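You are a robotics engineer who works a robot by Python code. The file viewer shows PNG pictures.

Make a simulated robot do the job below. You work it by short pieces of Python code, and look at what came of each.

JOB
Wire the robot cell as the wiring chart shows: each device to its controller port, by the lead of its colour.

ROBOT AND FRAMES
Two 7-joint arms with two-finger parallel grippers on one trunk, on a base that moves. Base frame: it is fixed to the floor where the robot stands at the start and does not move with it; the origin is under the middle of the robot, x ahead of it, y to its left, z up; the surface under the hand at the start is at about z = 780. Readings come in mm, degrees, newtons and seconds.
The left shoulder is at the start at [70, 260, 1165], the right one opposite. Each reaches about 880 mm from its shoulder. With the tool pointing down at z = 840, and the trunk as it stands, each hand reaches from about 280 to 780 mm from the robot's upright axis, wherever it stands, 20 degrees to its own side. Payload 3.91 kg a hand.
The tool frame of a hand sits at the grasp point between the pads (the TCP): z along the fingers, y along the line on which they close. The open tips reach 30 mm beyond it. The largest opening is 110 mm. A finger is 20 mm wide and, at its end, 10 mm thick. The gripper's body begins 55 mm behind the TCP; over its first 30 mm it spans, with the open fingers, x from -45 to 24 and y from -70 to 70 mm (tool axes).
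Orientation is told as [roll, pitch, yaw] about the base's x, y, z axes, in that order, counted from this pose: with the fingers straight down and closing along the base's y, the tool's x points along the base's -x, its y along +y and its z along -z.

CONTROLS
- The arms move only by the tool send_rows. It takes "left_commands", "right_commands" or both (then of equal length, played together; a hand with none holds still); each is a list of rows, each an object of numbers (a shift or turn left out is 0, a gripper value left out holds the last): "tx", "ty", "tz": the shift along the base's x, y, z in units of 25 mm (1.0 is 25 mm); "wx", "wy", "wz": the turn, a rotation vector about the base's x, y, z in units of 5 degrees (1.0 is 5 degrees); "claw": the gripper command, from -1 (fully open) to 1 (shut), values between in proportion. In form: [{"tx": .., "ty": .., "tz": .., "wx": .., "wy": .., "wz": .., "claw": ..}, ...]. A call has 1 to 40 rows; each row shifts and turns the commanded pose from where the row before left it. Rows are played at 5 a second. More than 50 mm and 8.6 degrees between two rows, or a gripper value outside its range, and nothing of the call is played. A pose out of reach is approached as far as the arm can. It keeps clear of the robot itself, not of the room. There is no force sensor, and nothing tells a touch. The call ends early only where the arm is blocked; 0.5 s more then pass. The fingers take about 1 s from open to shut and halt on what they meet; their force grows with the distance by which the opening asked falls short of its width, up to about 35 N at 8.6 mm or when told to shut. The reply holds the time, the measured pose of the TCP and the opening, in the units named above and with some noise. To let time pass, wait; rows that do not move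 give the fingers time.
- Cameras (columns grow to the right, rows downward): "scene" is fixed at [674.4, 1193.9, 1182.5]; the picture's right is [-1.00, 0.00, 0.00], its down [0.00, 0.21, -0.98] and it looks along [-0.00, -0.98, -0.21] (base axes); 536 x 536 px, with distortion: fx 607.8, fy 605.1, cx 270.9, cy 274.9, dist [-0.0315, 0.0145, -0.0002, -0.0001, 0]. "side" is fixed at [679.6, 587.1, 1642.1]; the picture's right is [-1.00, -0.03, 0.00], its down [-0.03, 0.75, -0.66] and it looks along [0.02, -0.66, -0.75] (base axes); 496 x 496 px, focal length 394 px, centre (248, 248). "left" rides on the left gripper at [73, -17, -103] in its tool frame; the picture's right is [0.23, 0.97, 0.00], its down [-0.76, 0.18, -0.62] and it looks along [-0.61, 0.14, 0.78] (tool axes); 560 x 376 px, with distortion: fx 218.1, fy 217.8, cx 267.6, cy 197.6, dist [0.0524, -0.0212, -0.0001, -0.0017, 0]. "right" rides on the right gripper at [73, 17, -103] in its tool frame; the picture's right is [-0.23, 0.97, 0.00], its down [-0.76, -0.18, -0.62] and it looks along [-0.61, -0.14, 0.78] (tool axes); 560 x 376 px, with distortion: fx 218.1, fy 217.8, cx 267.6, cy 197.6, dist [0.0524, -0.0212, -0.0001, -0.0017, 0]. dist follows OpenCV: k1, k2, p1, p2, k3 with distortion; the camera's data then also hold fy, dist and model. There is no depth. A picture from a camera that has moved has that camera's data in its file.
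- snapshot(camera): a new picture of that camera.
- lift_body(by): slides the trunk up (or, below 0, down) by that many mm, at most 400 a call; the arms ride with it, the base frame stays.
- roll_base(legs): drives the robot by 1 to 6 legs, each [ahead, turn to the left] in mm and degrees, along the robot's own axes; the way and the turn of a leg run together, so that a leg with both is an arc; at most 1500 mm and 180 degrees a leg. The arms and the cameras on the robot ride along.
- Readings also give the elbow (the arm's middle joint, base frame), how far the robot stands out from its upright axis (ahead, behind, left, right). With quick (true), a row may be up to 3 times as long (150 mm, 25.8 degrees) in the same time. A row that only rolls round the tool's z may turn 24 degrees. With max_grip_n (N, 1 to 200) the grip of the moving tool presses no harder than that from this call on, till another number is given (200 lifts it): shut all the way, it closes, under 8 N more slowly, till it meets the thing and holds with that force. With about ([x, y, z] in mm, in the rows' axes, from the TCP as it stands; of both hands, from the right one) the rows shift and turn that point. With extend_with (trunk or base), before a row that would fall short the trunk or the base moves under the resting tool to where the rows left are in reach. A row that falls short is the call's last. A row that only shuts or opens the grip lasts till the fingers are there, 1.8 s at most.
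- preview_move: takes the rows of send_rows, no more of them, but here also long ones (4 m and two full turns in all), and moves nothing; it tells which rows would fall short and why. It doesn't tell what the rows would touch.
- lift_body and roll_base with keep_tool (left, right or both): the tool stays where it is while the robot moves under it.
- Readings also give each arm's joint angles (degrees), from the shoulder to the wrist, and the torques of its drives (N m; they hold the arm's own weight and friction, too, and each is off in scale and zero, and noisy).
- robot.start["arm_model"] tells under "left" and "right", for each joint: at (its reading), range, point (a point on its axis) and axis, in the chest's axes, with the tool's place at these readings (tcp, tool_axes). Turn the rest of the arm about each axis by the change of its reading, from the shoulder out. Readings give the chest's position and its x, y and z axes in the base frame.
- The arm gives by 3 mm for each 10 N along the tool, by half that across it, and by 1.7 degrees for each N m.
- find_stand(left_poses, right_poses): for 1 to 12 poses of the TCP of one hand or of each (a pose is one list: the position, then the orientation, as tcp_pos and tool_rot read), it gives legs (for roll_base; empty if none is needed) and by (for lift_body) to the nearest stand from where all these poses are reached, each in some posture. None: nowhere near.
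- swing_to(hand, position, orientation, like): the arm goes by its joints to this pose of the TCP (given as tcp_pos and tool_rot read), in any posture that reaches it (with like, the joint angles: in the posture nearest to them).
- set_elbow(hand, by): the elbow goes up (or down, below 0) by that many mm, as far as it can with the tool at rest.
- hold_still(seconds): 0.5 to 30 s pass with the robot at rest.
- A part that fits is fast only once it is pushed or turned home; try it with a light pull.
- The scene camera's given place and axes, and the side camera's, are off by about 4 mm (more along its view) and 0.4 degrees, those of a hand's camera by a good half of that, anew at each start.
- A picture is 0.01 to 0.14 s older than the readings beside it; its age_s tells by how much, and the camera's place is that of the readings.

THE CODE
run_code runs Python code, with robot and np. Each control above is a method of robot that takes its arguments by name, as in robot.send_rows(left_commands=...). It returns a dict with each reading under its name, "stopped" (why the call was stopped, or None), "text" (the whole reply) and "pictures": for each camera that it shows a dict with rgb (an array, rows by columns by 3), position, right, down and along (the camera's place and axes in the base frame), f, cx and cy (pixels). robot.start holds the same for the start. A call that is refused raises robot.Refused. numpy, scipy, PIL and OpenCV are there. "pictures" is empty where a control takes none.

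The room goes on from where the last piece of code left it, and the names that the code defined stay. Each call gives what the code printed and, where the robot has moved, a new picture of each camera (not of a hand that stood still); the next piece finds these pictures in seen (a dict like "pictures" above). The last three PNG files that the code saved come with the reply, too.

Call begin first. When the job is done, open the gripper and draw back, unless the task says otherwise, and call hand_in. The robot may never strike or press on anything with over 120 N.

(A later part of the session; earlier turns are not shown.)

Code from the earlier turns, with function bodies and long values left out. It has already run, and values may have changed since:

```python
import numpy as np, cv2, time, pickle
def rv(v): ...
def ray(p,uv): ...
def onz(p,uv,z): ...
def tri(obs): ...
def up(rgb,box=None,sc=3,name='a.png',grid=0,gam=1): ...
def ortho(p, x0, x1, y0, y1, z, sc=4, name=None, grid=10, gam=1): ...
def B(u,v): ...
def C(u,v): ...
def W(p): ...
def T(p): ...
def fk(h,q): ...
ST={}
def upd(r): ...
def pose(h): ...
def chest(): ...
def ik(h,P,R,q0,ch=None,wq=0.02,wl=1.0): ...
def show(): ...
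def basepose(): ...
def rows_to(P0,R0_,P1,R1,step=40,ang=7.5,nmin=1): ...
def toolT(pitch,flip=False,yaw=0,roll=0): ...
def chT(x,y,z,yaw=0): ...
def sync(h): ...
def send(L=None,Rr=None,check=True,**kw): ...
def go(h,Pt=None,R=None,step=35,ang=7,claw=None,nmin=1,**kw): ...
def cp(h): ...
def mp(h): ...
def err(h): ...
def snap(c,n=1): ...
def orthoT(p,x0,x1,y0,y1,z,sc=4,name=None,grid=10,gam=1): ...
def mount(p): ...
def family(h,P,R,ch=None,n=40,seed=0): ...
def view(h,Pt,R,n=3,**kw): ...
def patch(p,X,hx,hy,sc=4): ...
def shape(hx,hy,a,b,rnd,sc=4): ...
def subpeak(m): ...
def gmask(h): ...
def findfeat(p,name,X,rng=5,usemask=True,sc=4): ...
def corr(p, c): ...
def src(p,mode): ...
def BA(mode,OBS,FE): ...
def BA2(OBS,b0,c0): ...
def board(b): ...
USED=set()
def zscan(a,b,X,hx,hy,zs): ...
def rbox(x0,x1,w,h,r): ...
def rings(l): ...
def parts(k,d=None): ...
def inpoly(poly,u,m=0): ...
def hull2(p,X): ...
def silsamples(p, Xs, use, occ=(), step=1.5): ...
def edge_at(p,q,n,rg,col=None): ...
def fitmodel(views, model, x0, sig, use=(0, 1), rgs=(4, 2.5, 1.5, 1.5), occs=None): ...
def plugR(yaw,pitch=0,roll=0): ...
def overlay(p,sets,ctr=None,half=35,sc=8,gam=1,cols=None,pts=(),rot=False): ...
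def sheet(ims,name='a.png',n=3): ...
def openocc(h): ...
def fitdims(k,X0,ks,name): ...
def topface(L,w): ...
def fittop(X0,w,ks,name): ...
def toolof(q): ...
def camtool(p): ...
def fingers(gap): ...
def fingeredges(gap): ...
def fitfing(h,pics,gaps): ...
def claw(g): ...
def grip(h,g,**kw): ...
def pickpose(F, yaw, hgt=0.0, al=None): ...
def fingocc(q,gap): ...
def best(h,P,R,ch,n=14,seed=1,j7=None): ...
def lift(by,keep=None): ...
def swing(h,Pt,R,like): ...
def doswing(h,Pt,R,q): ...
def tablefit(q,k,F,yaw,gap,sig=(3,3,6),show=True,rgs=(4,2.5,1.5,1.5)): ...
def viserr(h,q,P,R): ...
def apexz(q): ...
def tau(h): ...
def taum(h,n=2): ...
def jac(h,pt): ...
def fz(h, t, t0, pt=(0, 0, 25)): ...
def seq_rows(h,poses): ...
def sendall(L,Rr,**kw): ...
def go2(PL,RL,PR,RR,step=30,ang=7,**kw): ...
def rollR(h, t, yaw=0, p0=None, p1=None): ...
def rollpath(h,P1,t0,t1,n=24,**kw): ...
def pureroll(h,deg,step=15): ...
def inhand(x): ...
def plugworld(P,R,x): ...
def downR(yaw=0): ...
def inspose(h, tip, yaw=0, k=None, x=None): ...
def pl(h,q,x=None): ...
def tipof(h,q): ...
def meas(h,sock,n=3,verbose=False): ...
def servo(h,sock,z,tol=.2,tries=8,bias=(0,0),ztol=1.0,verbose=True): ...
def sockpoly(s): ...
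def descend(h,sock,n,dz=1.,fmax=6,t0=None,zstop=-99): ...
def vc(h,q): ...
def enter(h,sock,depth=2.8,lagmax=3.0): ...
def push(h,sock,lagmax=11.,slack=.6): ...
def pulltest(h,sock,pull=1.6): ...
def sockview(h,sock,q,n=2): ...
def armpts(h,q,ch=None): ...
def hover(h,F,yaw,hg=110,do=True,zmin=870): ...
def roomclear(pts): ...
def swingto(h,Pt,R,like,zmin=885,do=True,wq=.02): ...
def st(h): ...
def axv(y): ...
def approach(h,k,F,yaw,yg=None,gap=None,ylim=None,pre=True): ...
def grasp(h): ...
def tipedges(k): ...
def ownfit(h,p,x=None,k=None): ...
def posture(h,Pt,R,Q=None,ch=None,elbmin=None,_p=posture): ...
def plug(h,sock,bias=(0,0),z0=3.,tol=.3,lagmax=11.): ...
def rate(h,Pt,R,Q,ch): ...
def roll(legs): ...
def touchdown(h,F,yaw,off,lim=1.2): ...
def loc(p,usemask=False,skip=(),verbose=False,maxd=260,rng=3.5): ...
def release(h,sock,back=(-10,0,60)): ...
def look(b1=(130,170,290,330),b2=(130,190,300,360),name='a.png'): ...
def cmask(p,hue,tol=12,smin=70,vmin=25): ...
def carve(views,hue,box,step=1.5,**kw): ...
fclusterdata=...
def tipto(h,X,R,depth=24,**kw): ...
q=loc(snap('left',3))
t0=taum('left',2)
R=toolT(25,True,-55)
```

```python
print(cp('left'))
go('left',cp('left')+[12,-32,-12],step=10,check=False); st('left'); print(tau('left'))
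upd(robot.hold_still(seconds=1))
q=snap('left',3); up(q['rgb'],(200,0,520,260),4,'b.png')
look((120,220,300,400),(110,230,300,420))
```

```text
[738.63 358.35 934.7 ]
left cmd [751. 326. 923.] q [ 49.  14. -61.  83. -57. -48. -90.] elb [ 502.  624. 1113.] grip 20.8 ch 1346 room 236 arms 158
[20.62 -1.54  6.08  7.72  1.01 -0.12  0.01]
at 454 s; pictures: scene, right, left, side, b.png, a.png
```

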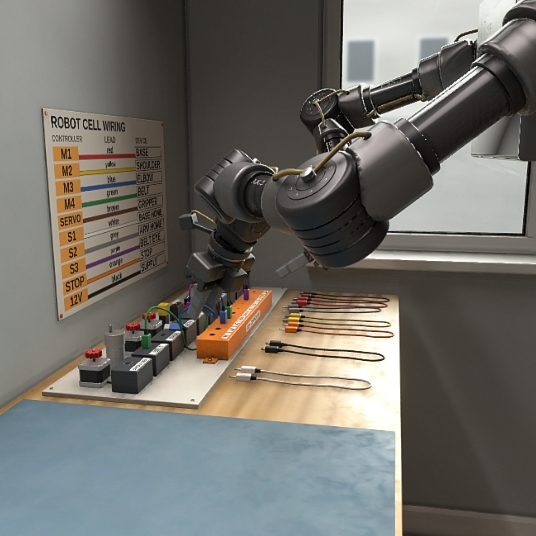

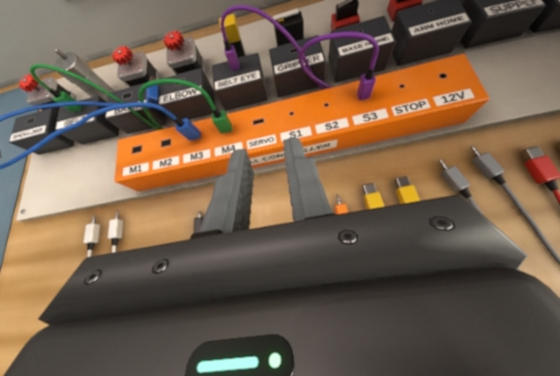

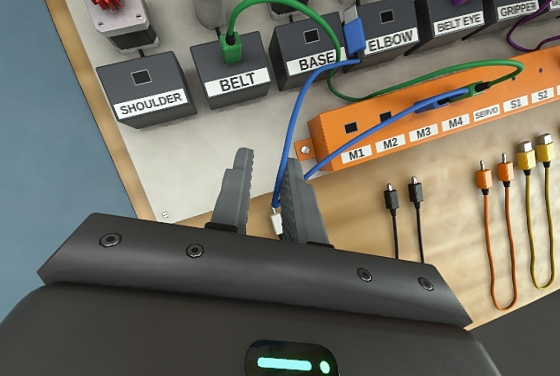

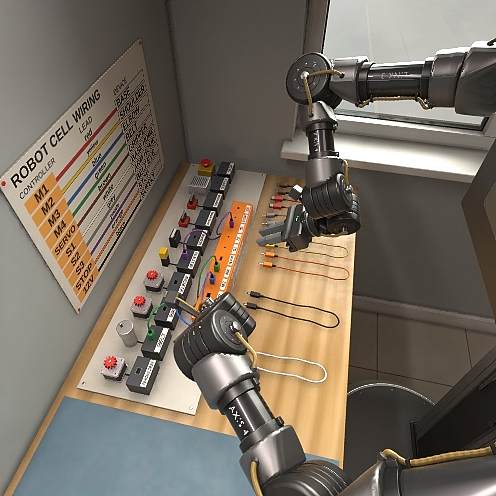

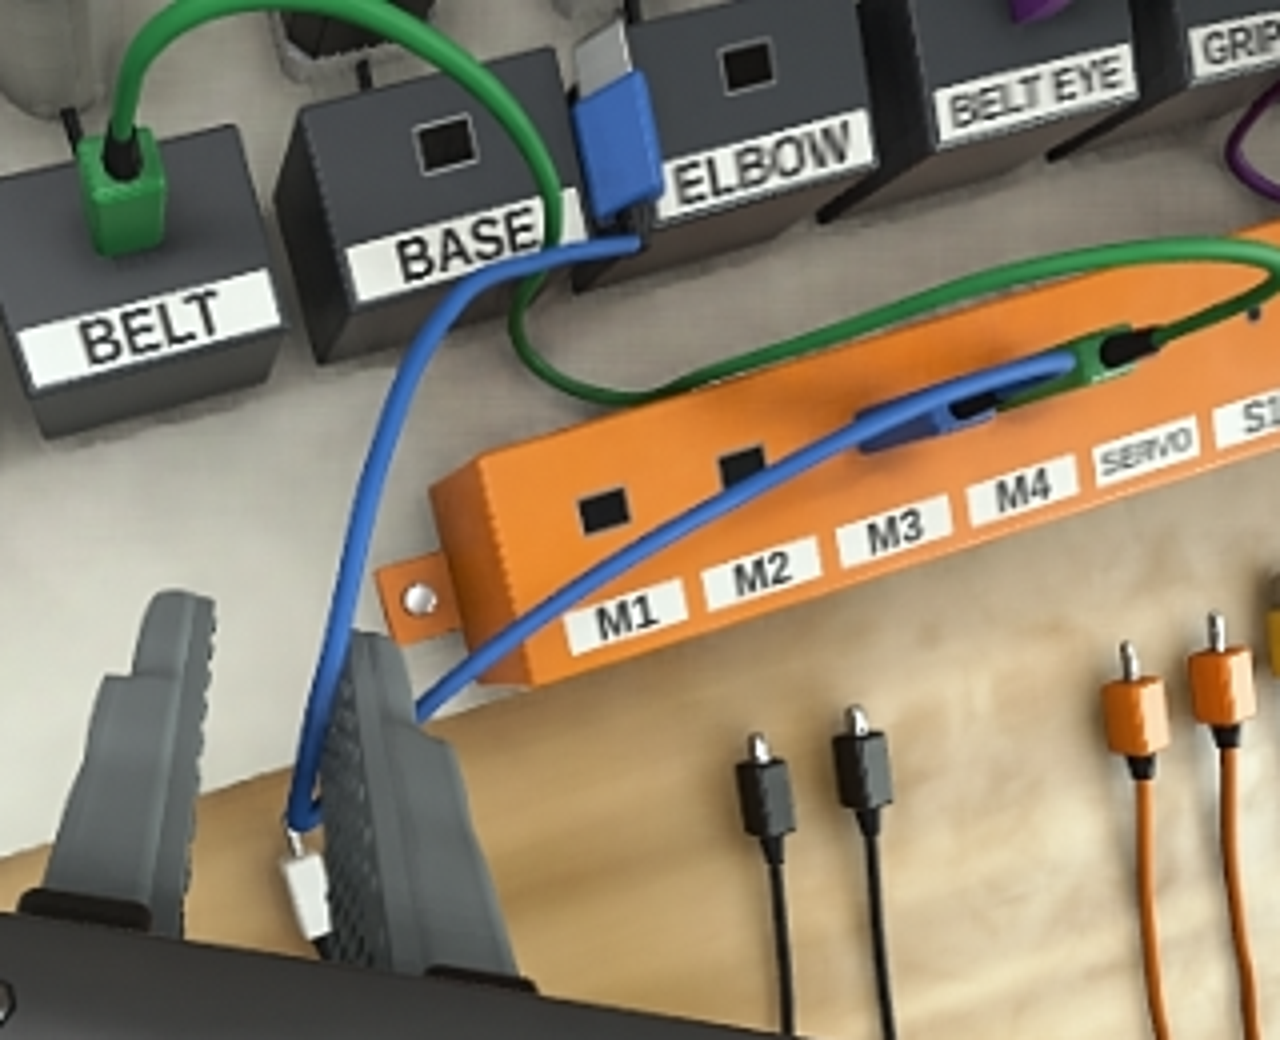

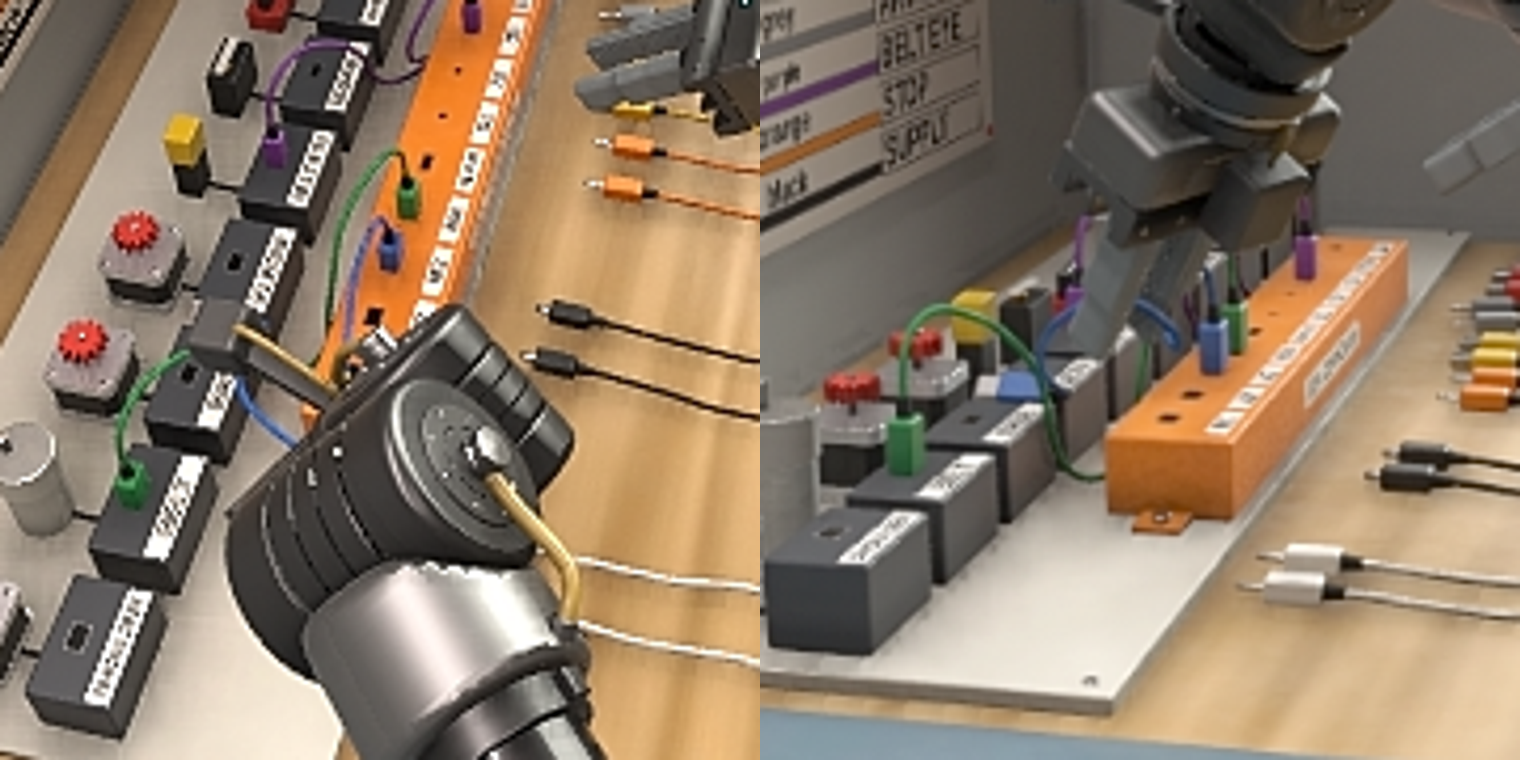

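```python
USED.discard('ELBOW'); print(ST['left_finger_gap'])
Rn=toolT(15,True,-30)
tipto('left',[775,305,880],Rn,step=5,claw=claw(20)); upd(robot.hold_still(seconds=1)); st('left')
q=snap('left',3); up(q['rgb'],(200,0,520,260),3,'b.png')
look((120,220,300,400),(110,230,300,420))
```

```text
20.8
left cmd [770. 308. 903.] q [ 59.  -1. -62.  52. -71. -43. -91.] elb [ 546.  530. 1163.] grip 20.8 ch 1346 room 187 arms 149
at 457 s; pictures: scene, left, side, b.png, a.png
```

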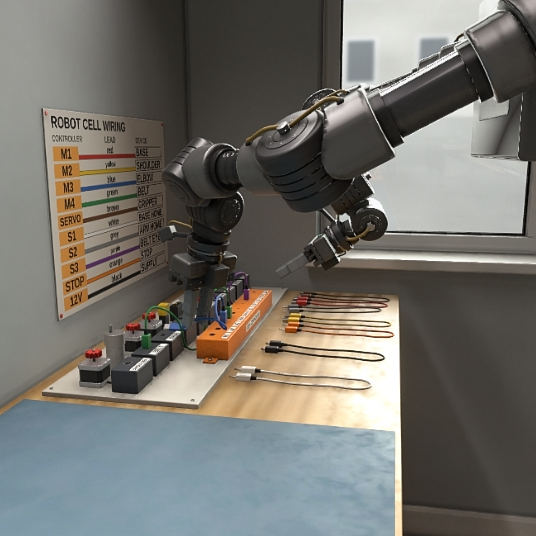

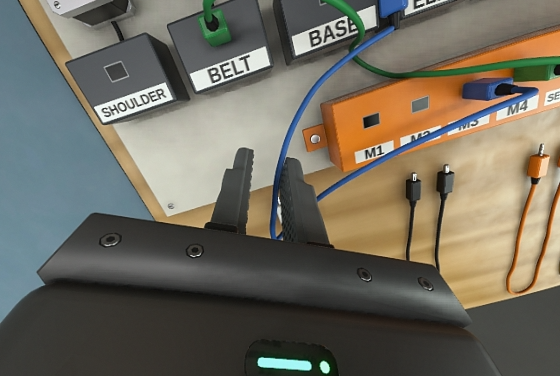

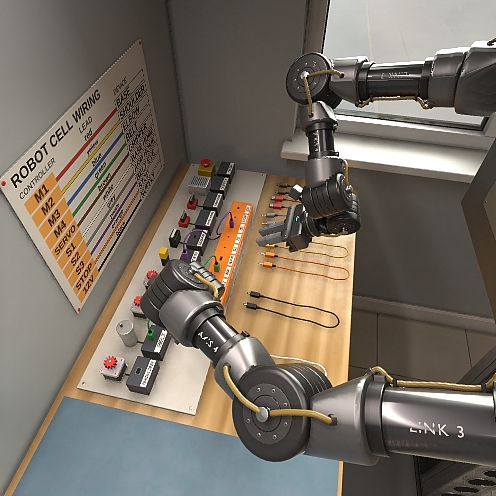

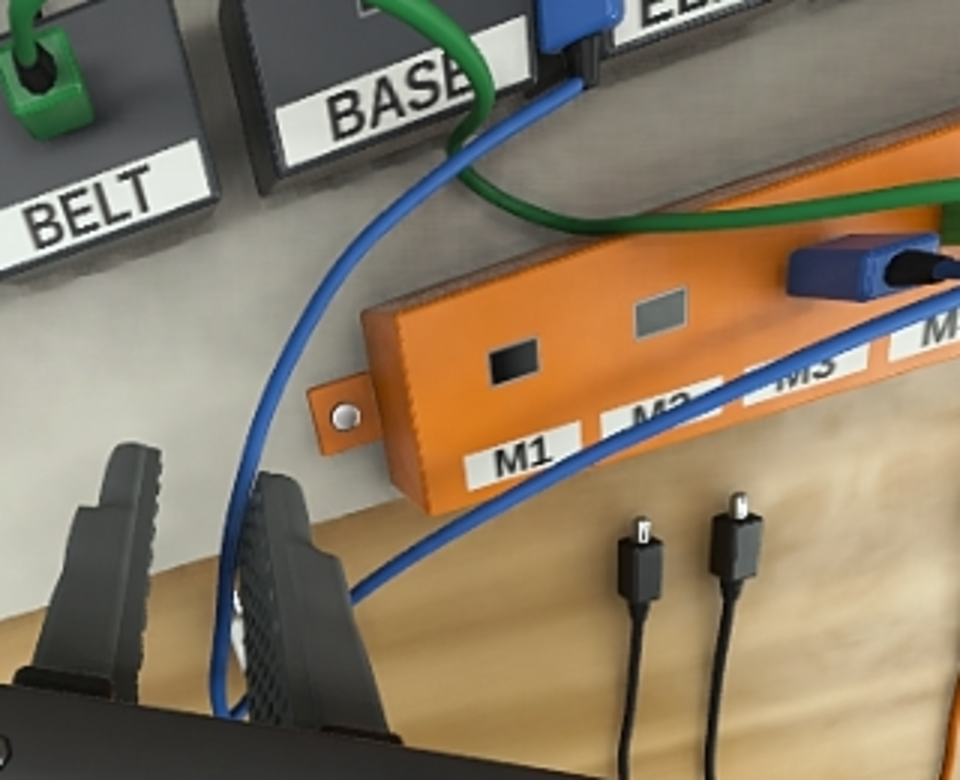

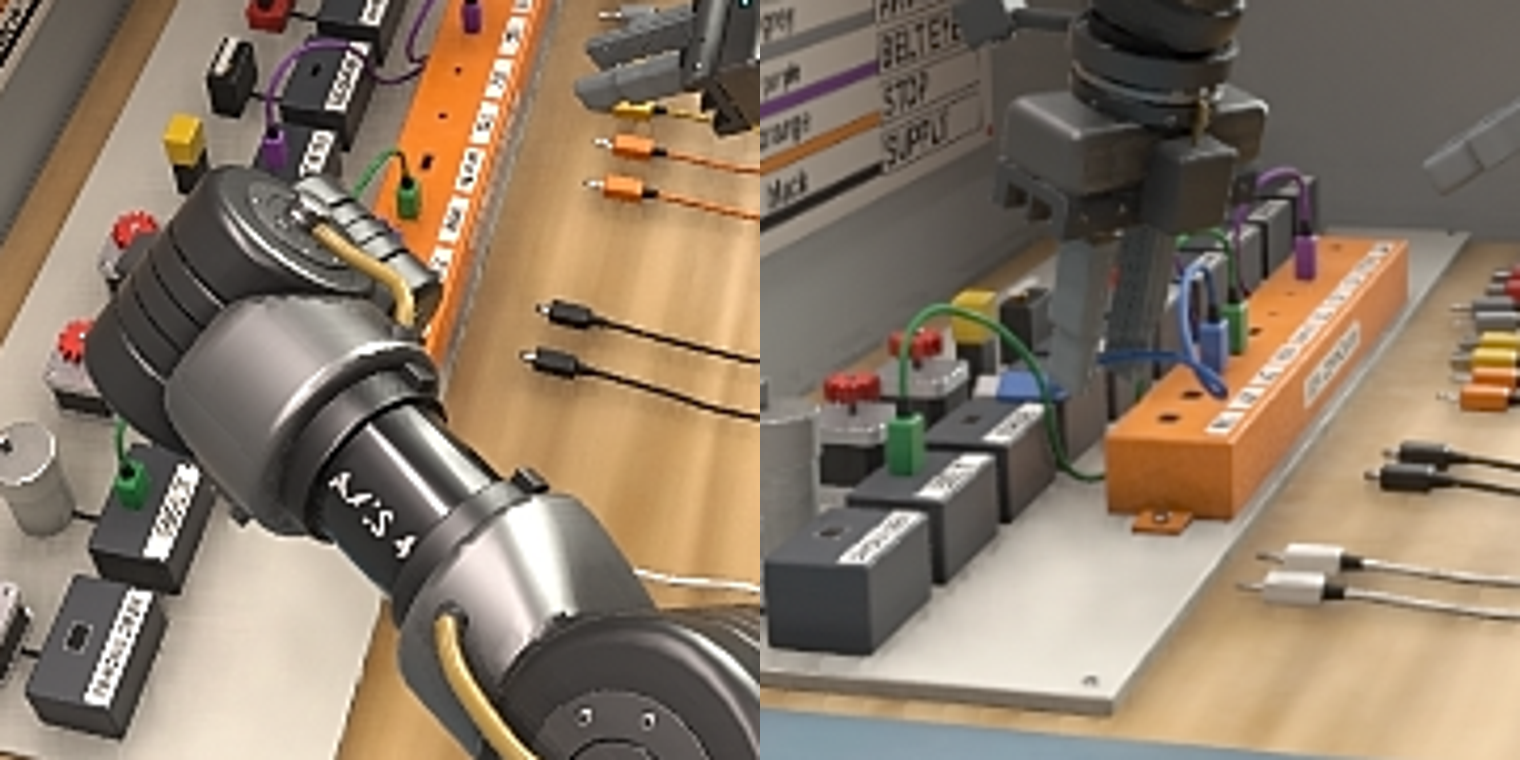

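```python
go('left',cp('left')+[-2,-6,0],step=3); ims=[np.array(up(snap('left',2)['rgb'],(200,60,440,260),2.2,None))]
for i in range(2):
    go('left',cp('left')+[-4,2,20],step=7); ims.append(np.array(up(snap('left',2)['rgb'],(200,60,440,260),2.2,None))); print(tau('left'))
sheet(ims,'b.png')
look((120,220,300,400),(110,230,300,420))
```

```text
[23.67 -3.56  4.94  5.29  0.43 -0.22 -0.05]
[24.8  -3.54  5.38  6.35  0.45 -0.4   0.  ]
at 460 s; pictures: scene, left, side, b.png, a.png
```

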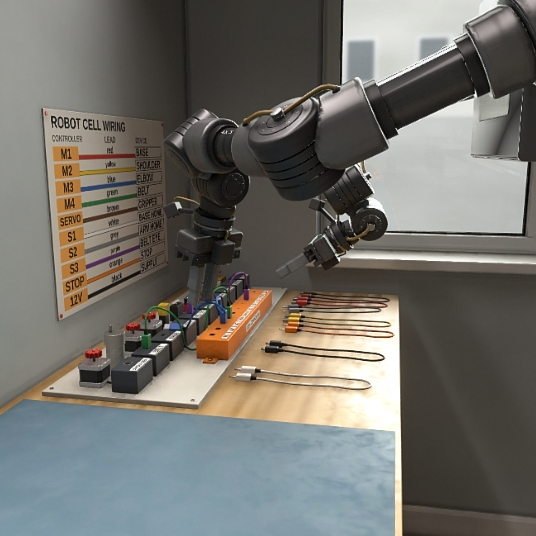

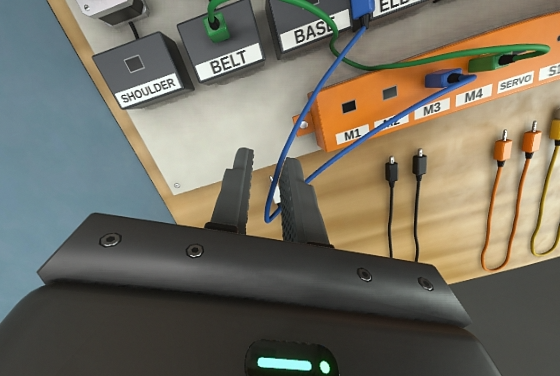

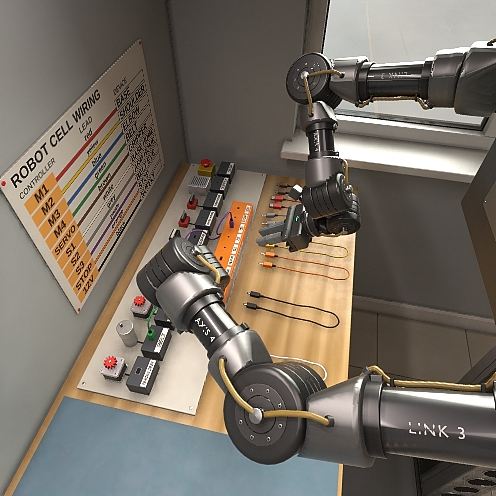

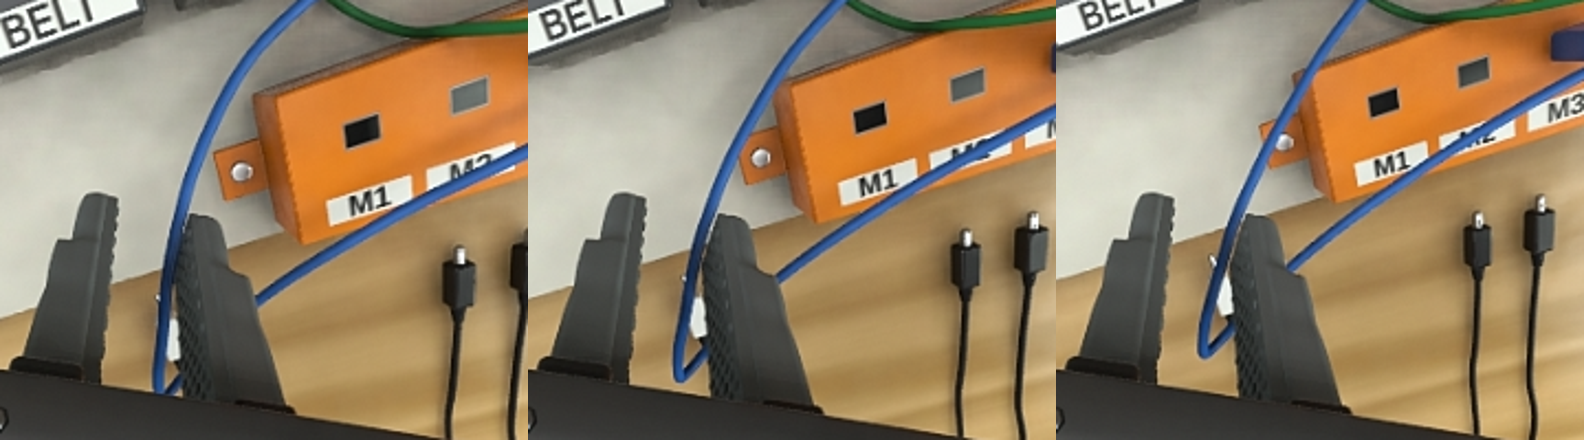

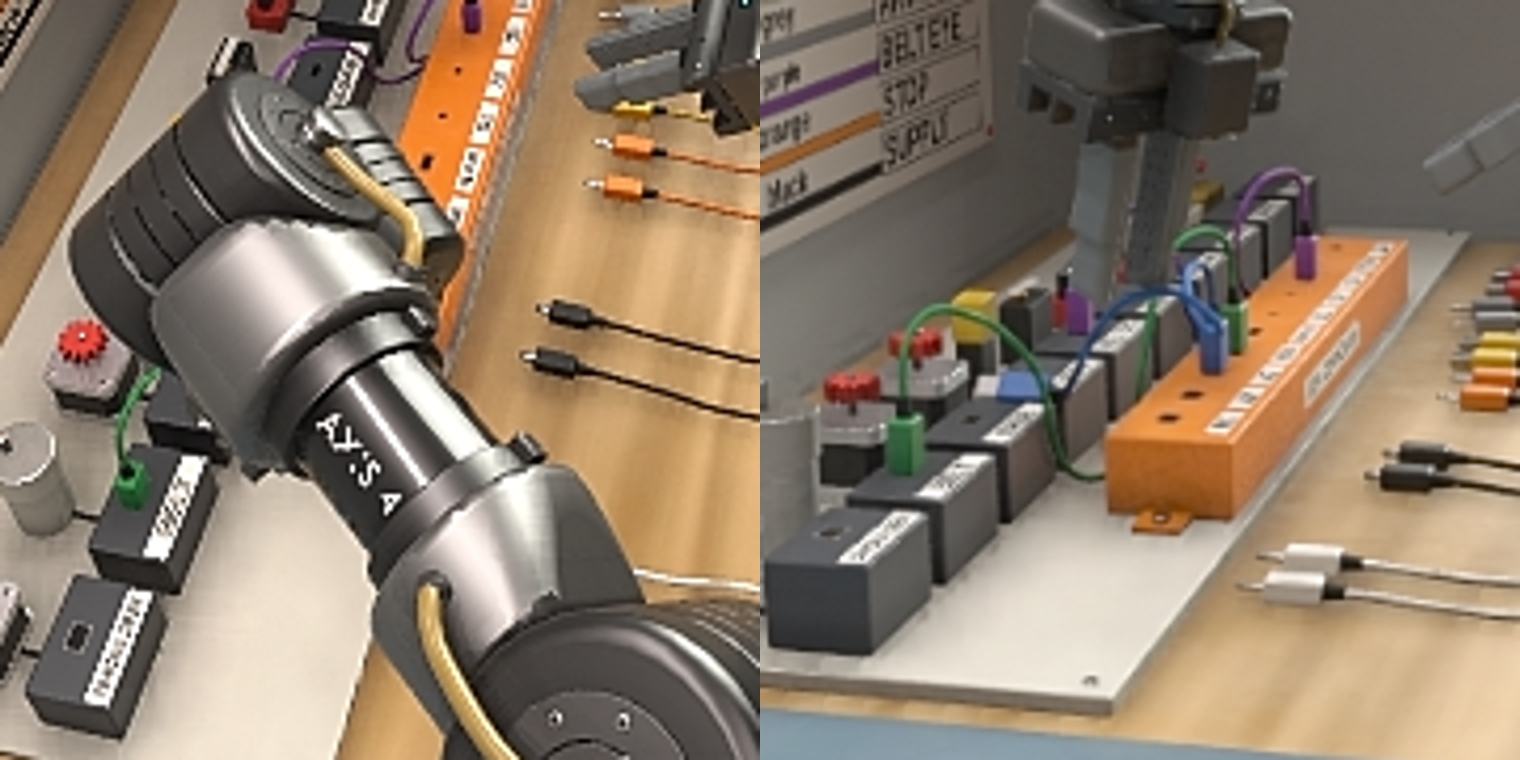

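```python
ims=[]
for i in range(3):
    t0=tau('left'); go('left',cp('left')+[-4,-3,17],step=6); ims.append(np.array(up(snap('left',2)['rgb'],(200,60,440,260),2.2,None))); dt=tau('left')-t0; print(dt[4:])
    if np.abs(dt[4:]).max()>.5: break
sheet(ims,'b.png'); st('left')
```

```text
[ 0.02  0.15 -0.04]
[ 0.01 -0.03  0.11]
[-0.08  0.04 -0.01]
left cmd [748. 297. 994.] q [ 72.   2. -75.  69. -83. -30. -63.] elb [ 577.  546. 1239.] grip 20.8 ch 1348 room 209 arms 151
at 463 s; pictures: scene, left, side, b.png
```

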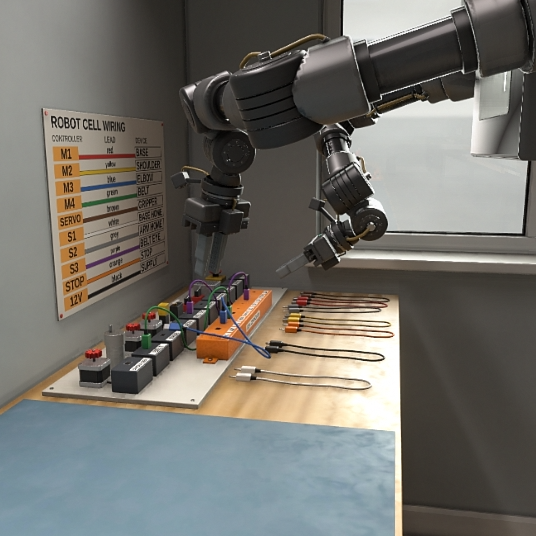

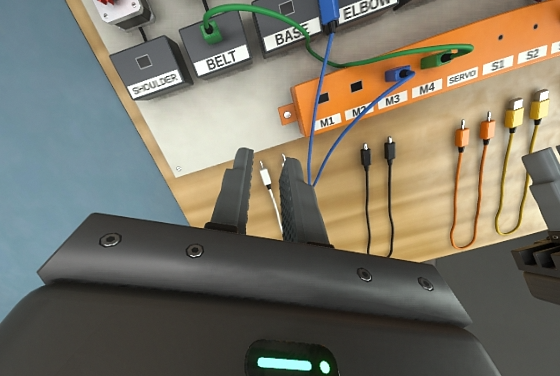

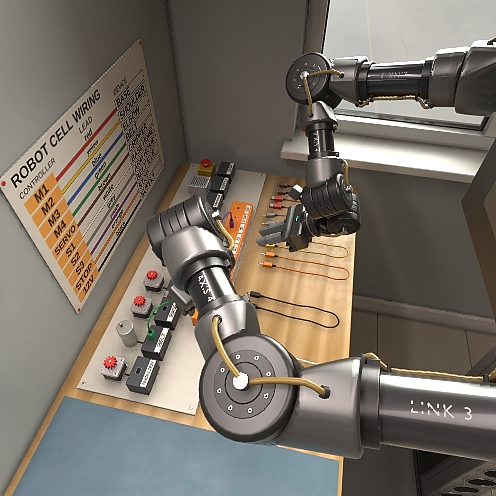

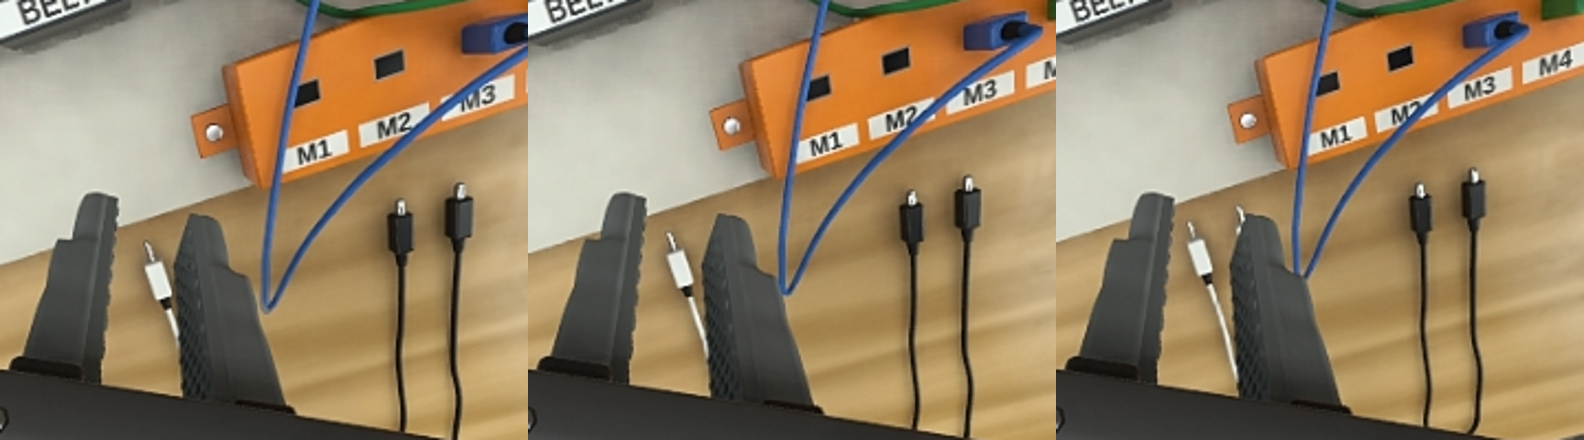

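```python
go('left',[760,290,990],toolT(30,True,-10),step=20); go('left',[810,240,965],toolT(30,True,-5),step=20); st('left'); qa=loc(snap('left',4),verbose=True)
go('left',[790,175,965],toolT(35,True,-10),step=20); st('left'); qb=loc(snap('left',4),verbose=True)
sheet([np.array(orthoT(v,800,890,160,250,840,7,None)) for v in(qa,qb)])
```

```text
left cmd [810. 240. 965.] q [ 74.  -9. -91.  53. -61. -36. -46.] elb [ 573.  473. 1243.] grip 20.8 ch 1345 room 171 arms 134
loc [0. 0. 0. 0. 0. 0.] []
loc [ 0.03  0.16 -0.01 -0.01 -0.01 -0.01] [('M1', 0.86), ('L_BELT', 0.06), ('ELBOW', 0.03), ('L_ELBOW', 0.27)]
left cmd [790. 175. 965.] q [ 73. -15. -94.  54. -56. -41. -46.] elb [ 562.  438. 1239.] grip 20.8 ch 1345 room 199 arms 85
loc [0. 0. 0. 0. 0. 0.] []
loc [-0.5  -0.81  0.09  0.03 -0.01  0.06] [('M2', 0.12), ('BASE', 0.05), ('ELBOW', 0.16), ('L_ELBOW', 0.13)]
at 467 s; pictures: scene, left, side, a.png
```

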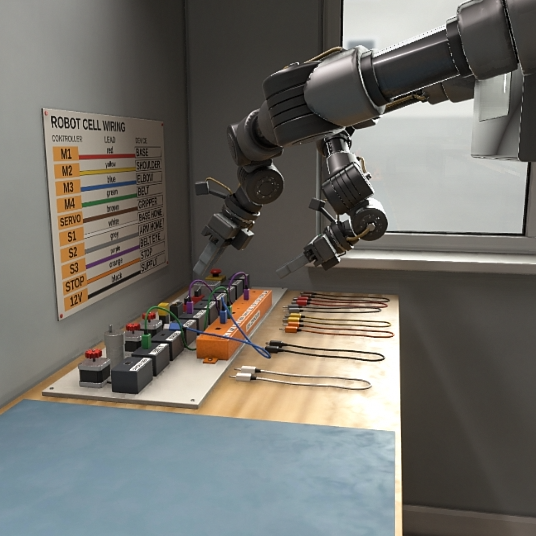

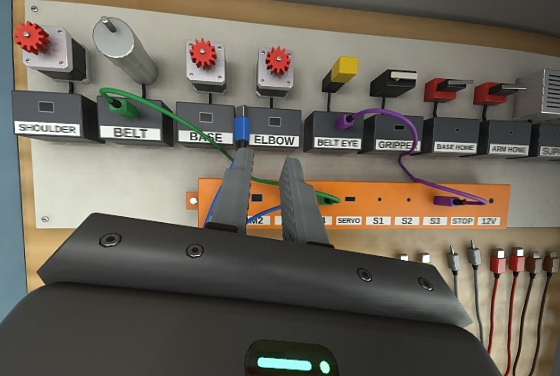

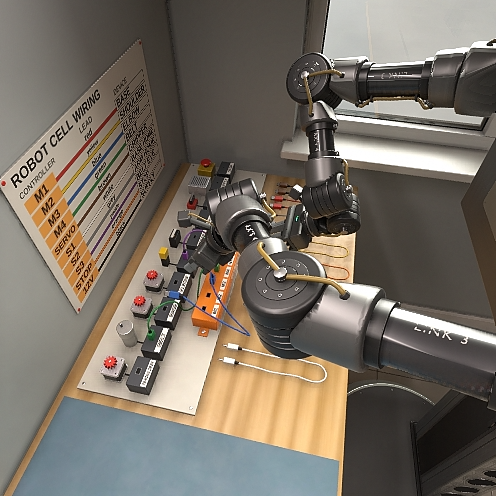

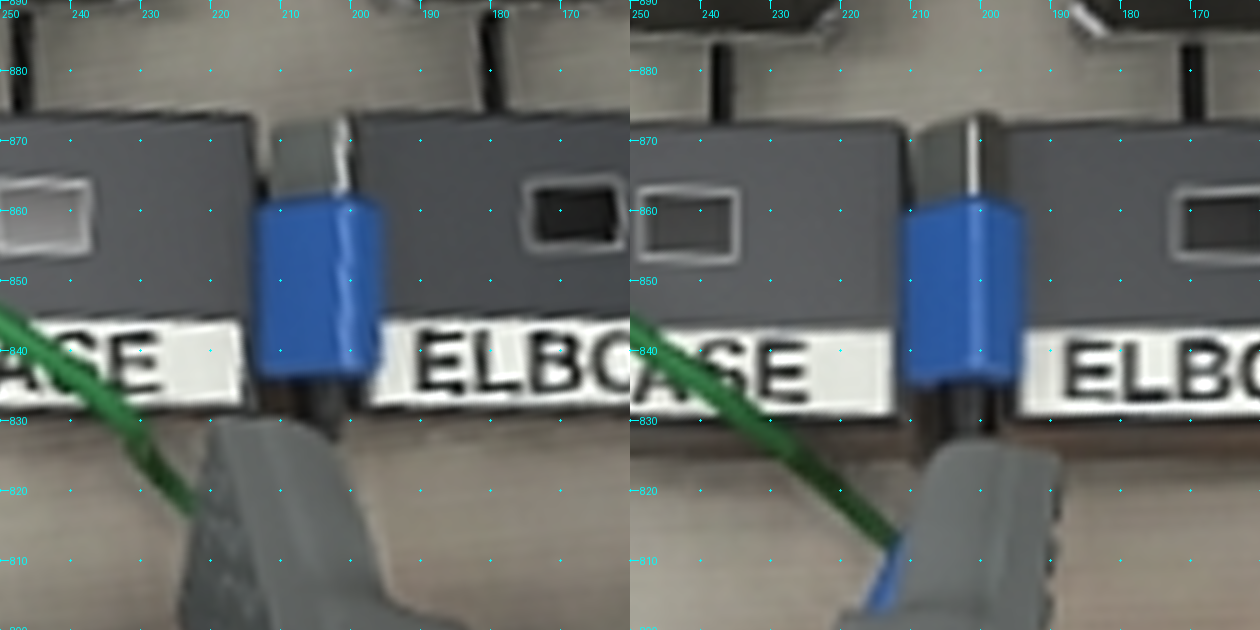

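```python
go('left',[780,170,945],toolT(25,True,-15),step=20,claw=claw(90)); upd(robot.hold_still(seconds=1)); qa=loc(snap('left',3),verbose=True)
go('left',[780,250,945],toolT(25,True,-25),step=20); st('left'); qb=loc(snap('left',3),verbose=True)
qr=loc(snap('right',3))
def slices(G,ax=0,st_=8):
    for x0 in np.arange(G[:,ax].min(),G[:,ax].max()+1,st_):
        g=G[(G[:,ax]>=x0)&(G[:,ax]<x0+st_)]
        if len(g)>1:
            l=fclusterdata(g,3.5,'distance'); print([(g[l==i].mean(0).round().tolist(),int((l==i).sum())) for i in set(l) if (l==i).sum()>3])
slices(carve([qa,qb,qr],108,[(760,870),(185,260),(800,870)],1.2))
print('green'); slices(carve([qa,qb],66,[(790,850),(190,260),(785,890)],1.5,smin=90,vmin=20))
```

```text
loc [-0.13  0.34  0.4  -0.03 -0.02  0.02] [('M1', 0.3), ('L_M1', 0.14), ('M2', 0.03), ('L_M2', 0.1), ('L_M3', 0.11), ('BASE', 0.12), ('ELBOW', 0.09), ('L_ELBOW', 0.13)]
left cmd [780. 250. 945.] q [ 74.  -2. -94.  64. -59. -28. -61.] elb [ 577.  518. 1238.] grip 89.7 ch 1345 room 194 arms 115
loc [-0.4   0.18  0.99 -0.02  0.01 -0.09] [('M1', 0.19), ('L_M1', 0.11), ('L_BELT', 0.01), ('BASE', 0.1)]
[([761.0, 235.0, 834.0], 25)]
[([771.0, 229.0, 831.0], 36), ([771.0, 230.0, 842.0], 13)]
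[([789.0, 221.0, 832.0], 27)]
[([796.0, 218.0, 831.0], 123), ([797.0, 218.0, 841.0], 22)]
[([804.0, 214.0, 834.0], 175)]
[([812.0, 211.0, 834.0], 228)]
[([820.0, 207.0, 834.0], 173)]
[([826.0, 204.0, 830.0], 99)]
[([838.0, 202.0, 831.0], 588)]
[([844.0, 202.0, 825.0], 2037)]
[([852.0, 203.0, 829.0], 1358), ([849.0, 205.0, 803.0], 21)]
[([859.0, 203.0, 826.0], 1228)]
[([865.0, 204.0, 821.0], 147)]
green
[([797.0, 194.0, 811.0], 145)]
[([803.0, 200.0, 795.0], 64)]
[([812.0, 208.0, 791.0], 44)]
[([822.0, 221.0, 801.0], 132)]
[([829.0, 232.0, 842.0], 279)]
[([837.0, 245.0, 868.0], 352)]
[([843.0, 255.0, 873.0], 257)]
at 471 s; pictures: scene, left, side
```

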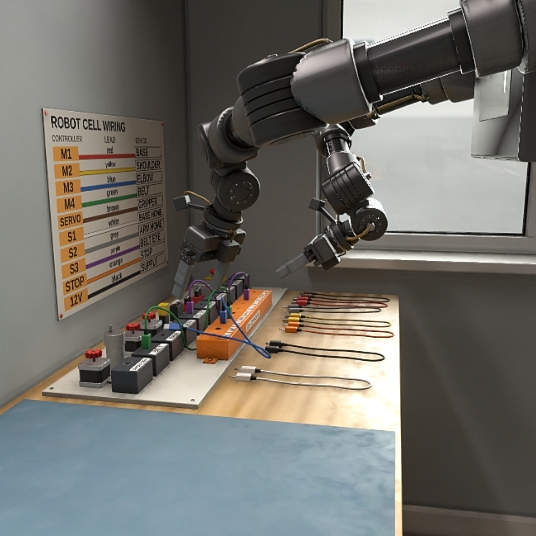

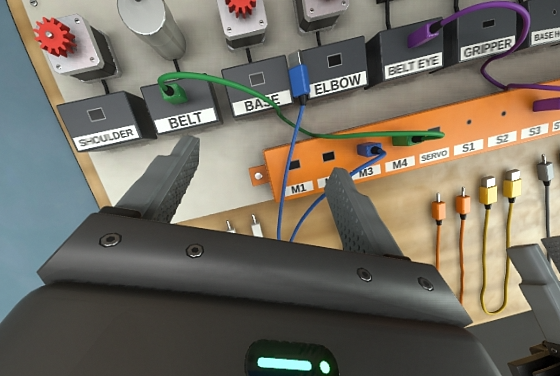

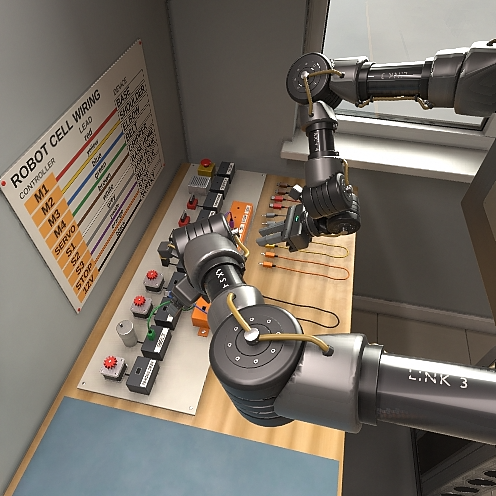

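```python
R=toolT(12,True,-25)
tipto('left',[810,211.5,885],R,depth=30,claw=claw(12),step=15); st('left')
tipto('left',[810,211.5,845],R,depth=30,step=10); q=loc(snap('left',3),verbose=True); ev=viserr('left',q,cp('left'),R)[0]; print(ev)
up(q['rgb'],(190,60,370,240),4,'a.png')
```

```text
Traceback (most recent call last):
  File "code103", line 3, in <module>
    tipto('left',[810,211.5,885],R,depth=30,claw=claw(12),step=15); st('left')
    ~~~~~^^^^^^^^^^^^^^^^^^^^^^^^^^^^^^^^^^^^^^^^^^^^^^^^^^^^^^^^^
  File "code94", line 2, in tipto
    def tipto(h,X,R,depth=24,**kw): return go(h,np.array(X,float)-T(R@[0,0,depth]),R,**kw)
                                           ~~^^^^^^^^^^^^^^^^^^^^^^^^^^^^^^^^^^^^^^^^^^^^^
RuntimeError: PREVIEW: left hand would fall short: row 4 (row 4: joint 2 at its end (1 is at the shoulder); short by 12.0 mm and 3.0 degrees; the last pose is in reach with the trunk moved by -150.0 mm; with extend_with the robot looks for a place from which the rows are in reach)
at 471 s; pictures: scene, side
```

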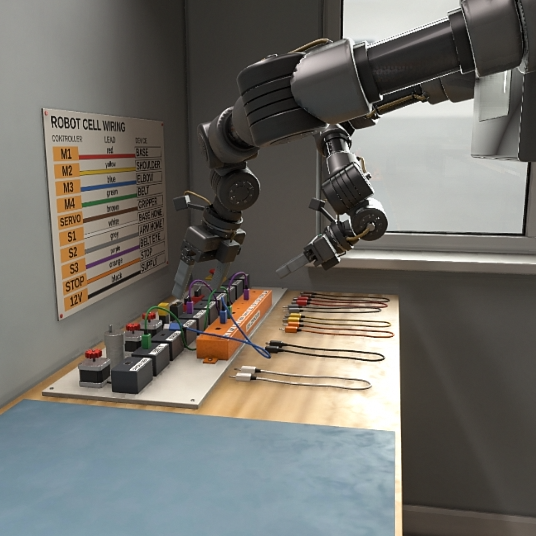

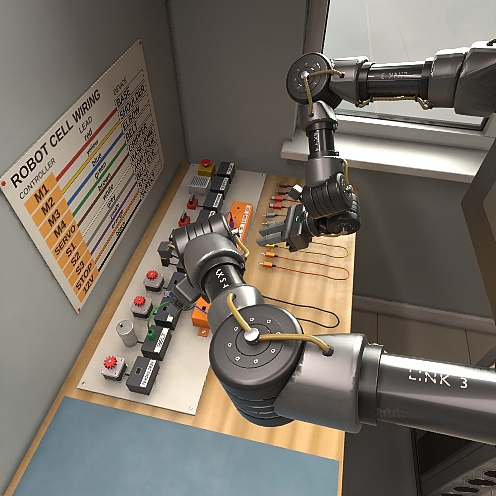

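```python
go('left',[770,300,1020],step=25); go('right',cp('right')+[20,0,40],toolT(45,True),step=25)
roll([[0,-15]]); lift(-45); st('left'); st('right')
R=toolT(12,True,-25)
tipto('left',[810,211.5,930],R,depth=30,claw=claw(12),step=15)
tipto('left',[810,211.5,885],R,depth=30,step=15); st('left')
tipto('left',[810,211.5,847],R,depth=30,step=10); q=loc(snap('left',3),verbose=True); ev=viserr('left',q,cp('left'),R)[0]; print(ev)
up(q['rgb'],(190,60,370,240),4,'a.png')
```

```text
base [158.  280.8 -11.6] None
left cmd [754. 157. 980.] q [ 80.   7. -88.  80. -70. -27. -52.] elb [ 648.  458. 1235.] grip 89.7 ch 1300 room 219 arms 136
right cmd [588. -75. 928.] q [  94.   27. -142.  126.  -44.  -69.   -0.] elb [ 483. -212. 1300.] grip 22.8 ch 1300 room 215 arms 136
left cmd [804. 214. 914.] q [ 78.   3. -94.  54. -69. -14. -55.] elb [ 642.  437. 1220.] grip 12.1 ch 1299 room 139 arms 202
loc [-0.62 -0.15 -1.15  0.03  0.06 -0.06] [('L_M4', 0.34), ('SERVO', 0.67), ('L_BASE', 0.1), ('ELBOW', 0.01), ('L_ELBOW', 0.12), ('L_BELTEYE', 0.06)]
[-1.74  0.55 -0.38]
at 481 s; pictures: scene, right, left, side, a.png
```

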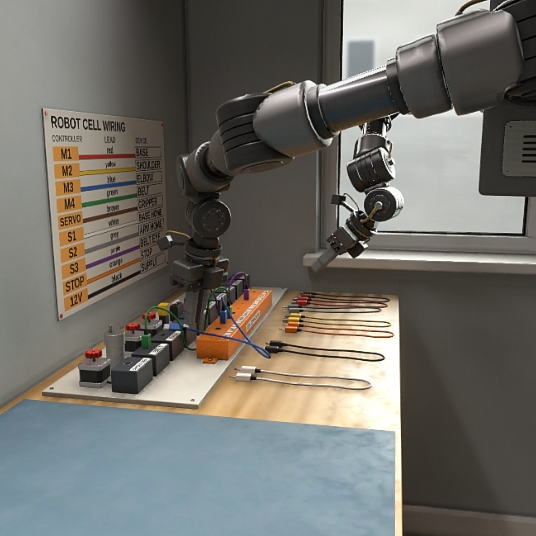

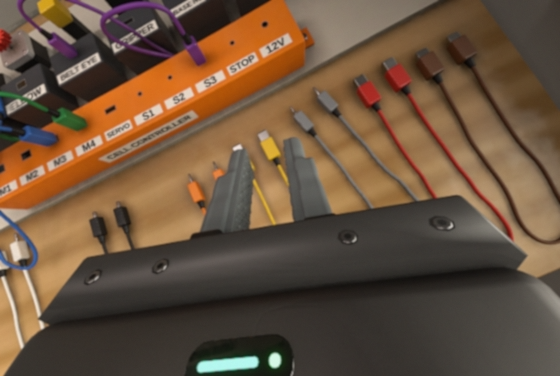

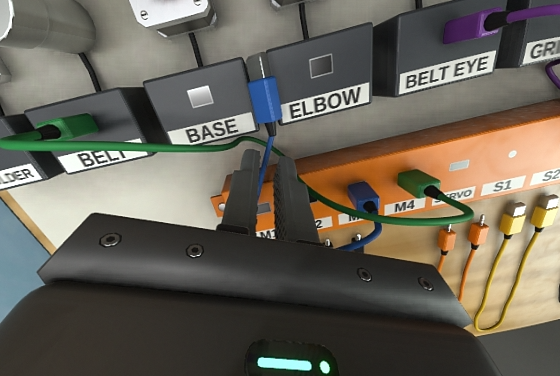

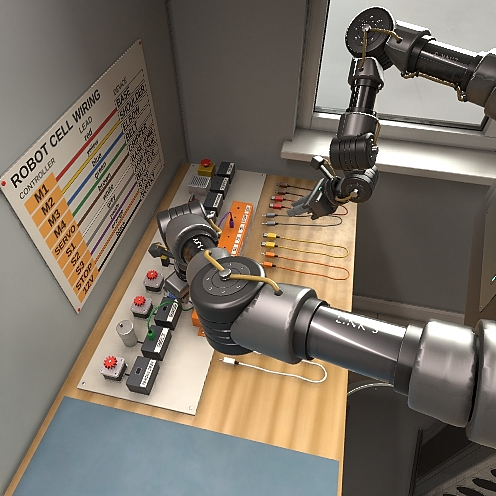

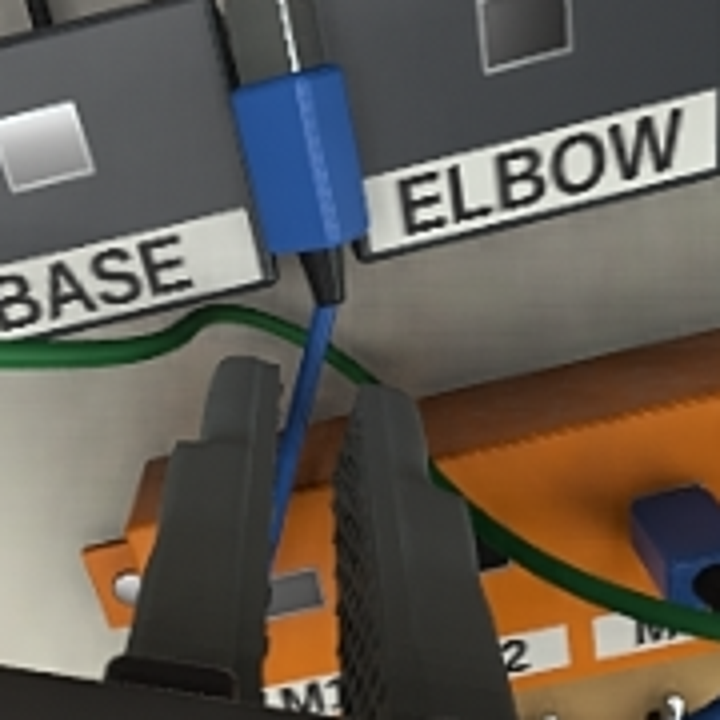

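```python
o=np.array([-1.7,1.2,0])
tipto('left',np.array([810,211.5,825])+o,R,depth=30,step=5); t0=taum('left',2); grip('left',1.5); print(ST['left_finger_gap'])
ims=[np.array(up(snap('left',2)['rgb'],(190,40,370,240),2.6,None))]
for X in([809,212,850],[800,218,885]):
    tipto('left',X,R,depth=30,step=6); print((tau('left')-t0)[4:],ST['left_finger_gap']); ims.append(np.array(up(snap('left',2)['rgb'],(190,40,370,240),2.6,None)))
sheet(ims,'b.png'); look((120,220,300,400),(110,230,300,420))
```

```text
2.9
[ 0.02 -0.01 -0.02] 2.9
[ 0.12 -0.18 -0.02] 2.9
at 487 s; pictures: scene, left, side, b.png, a.png
```

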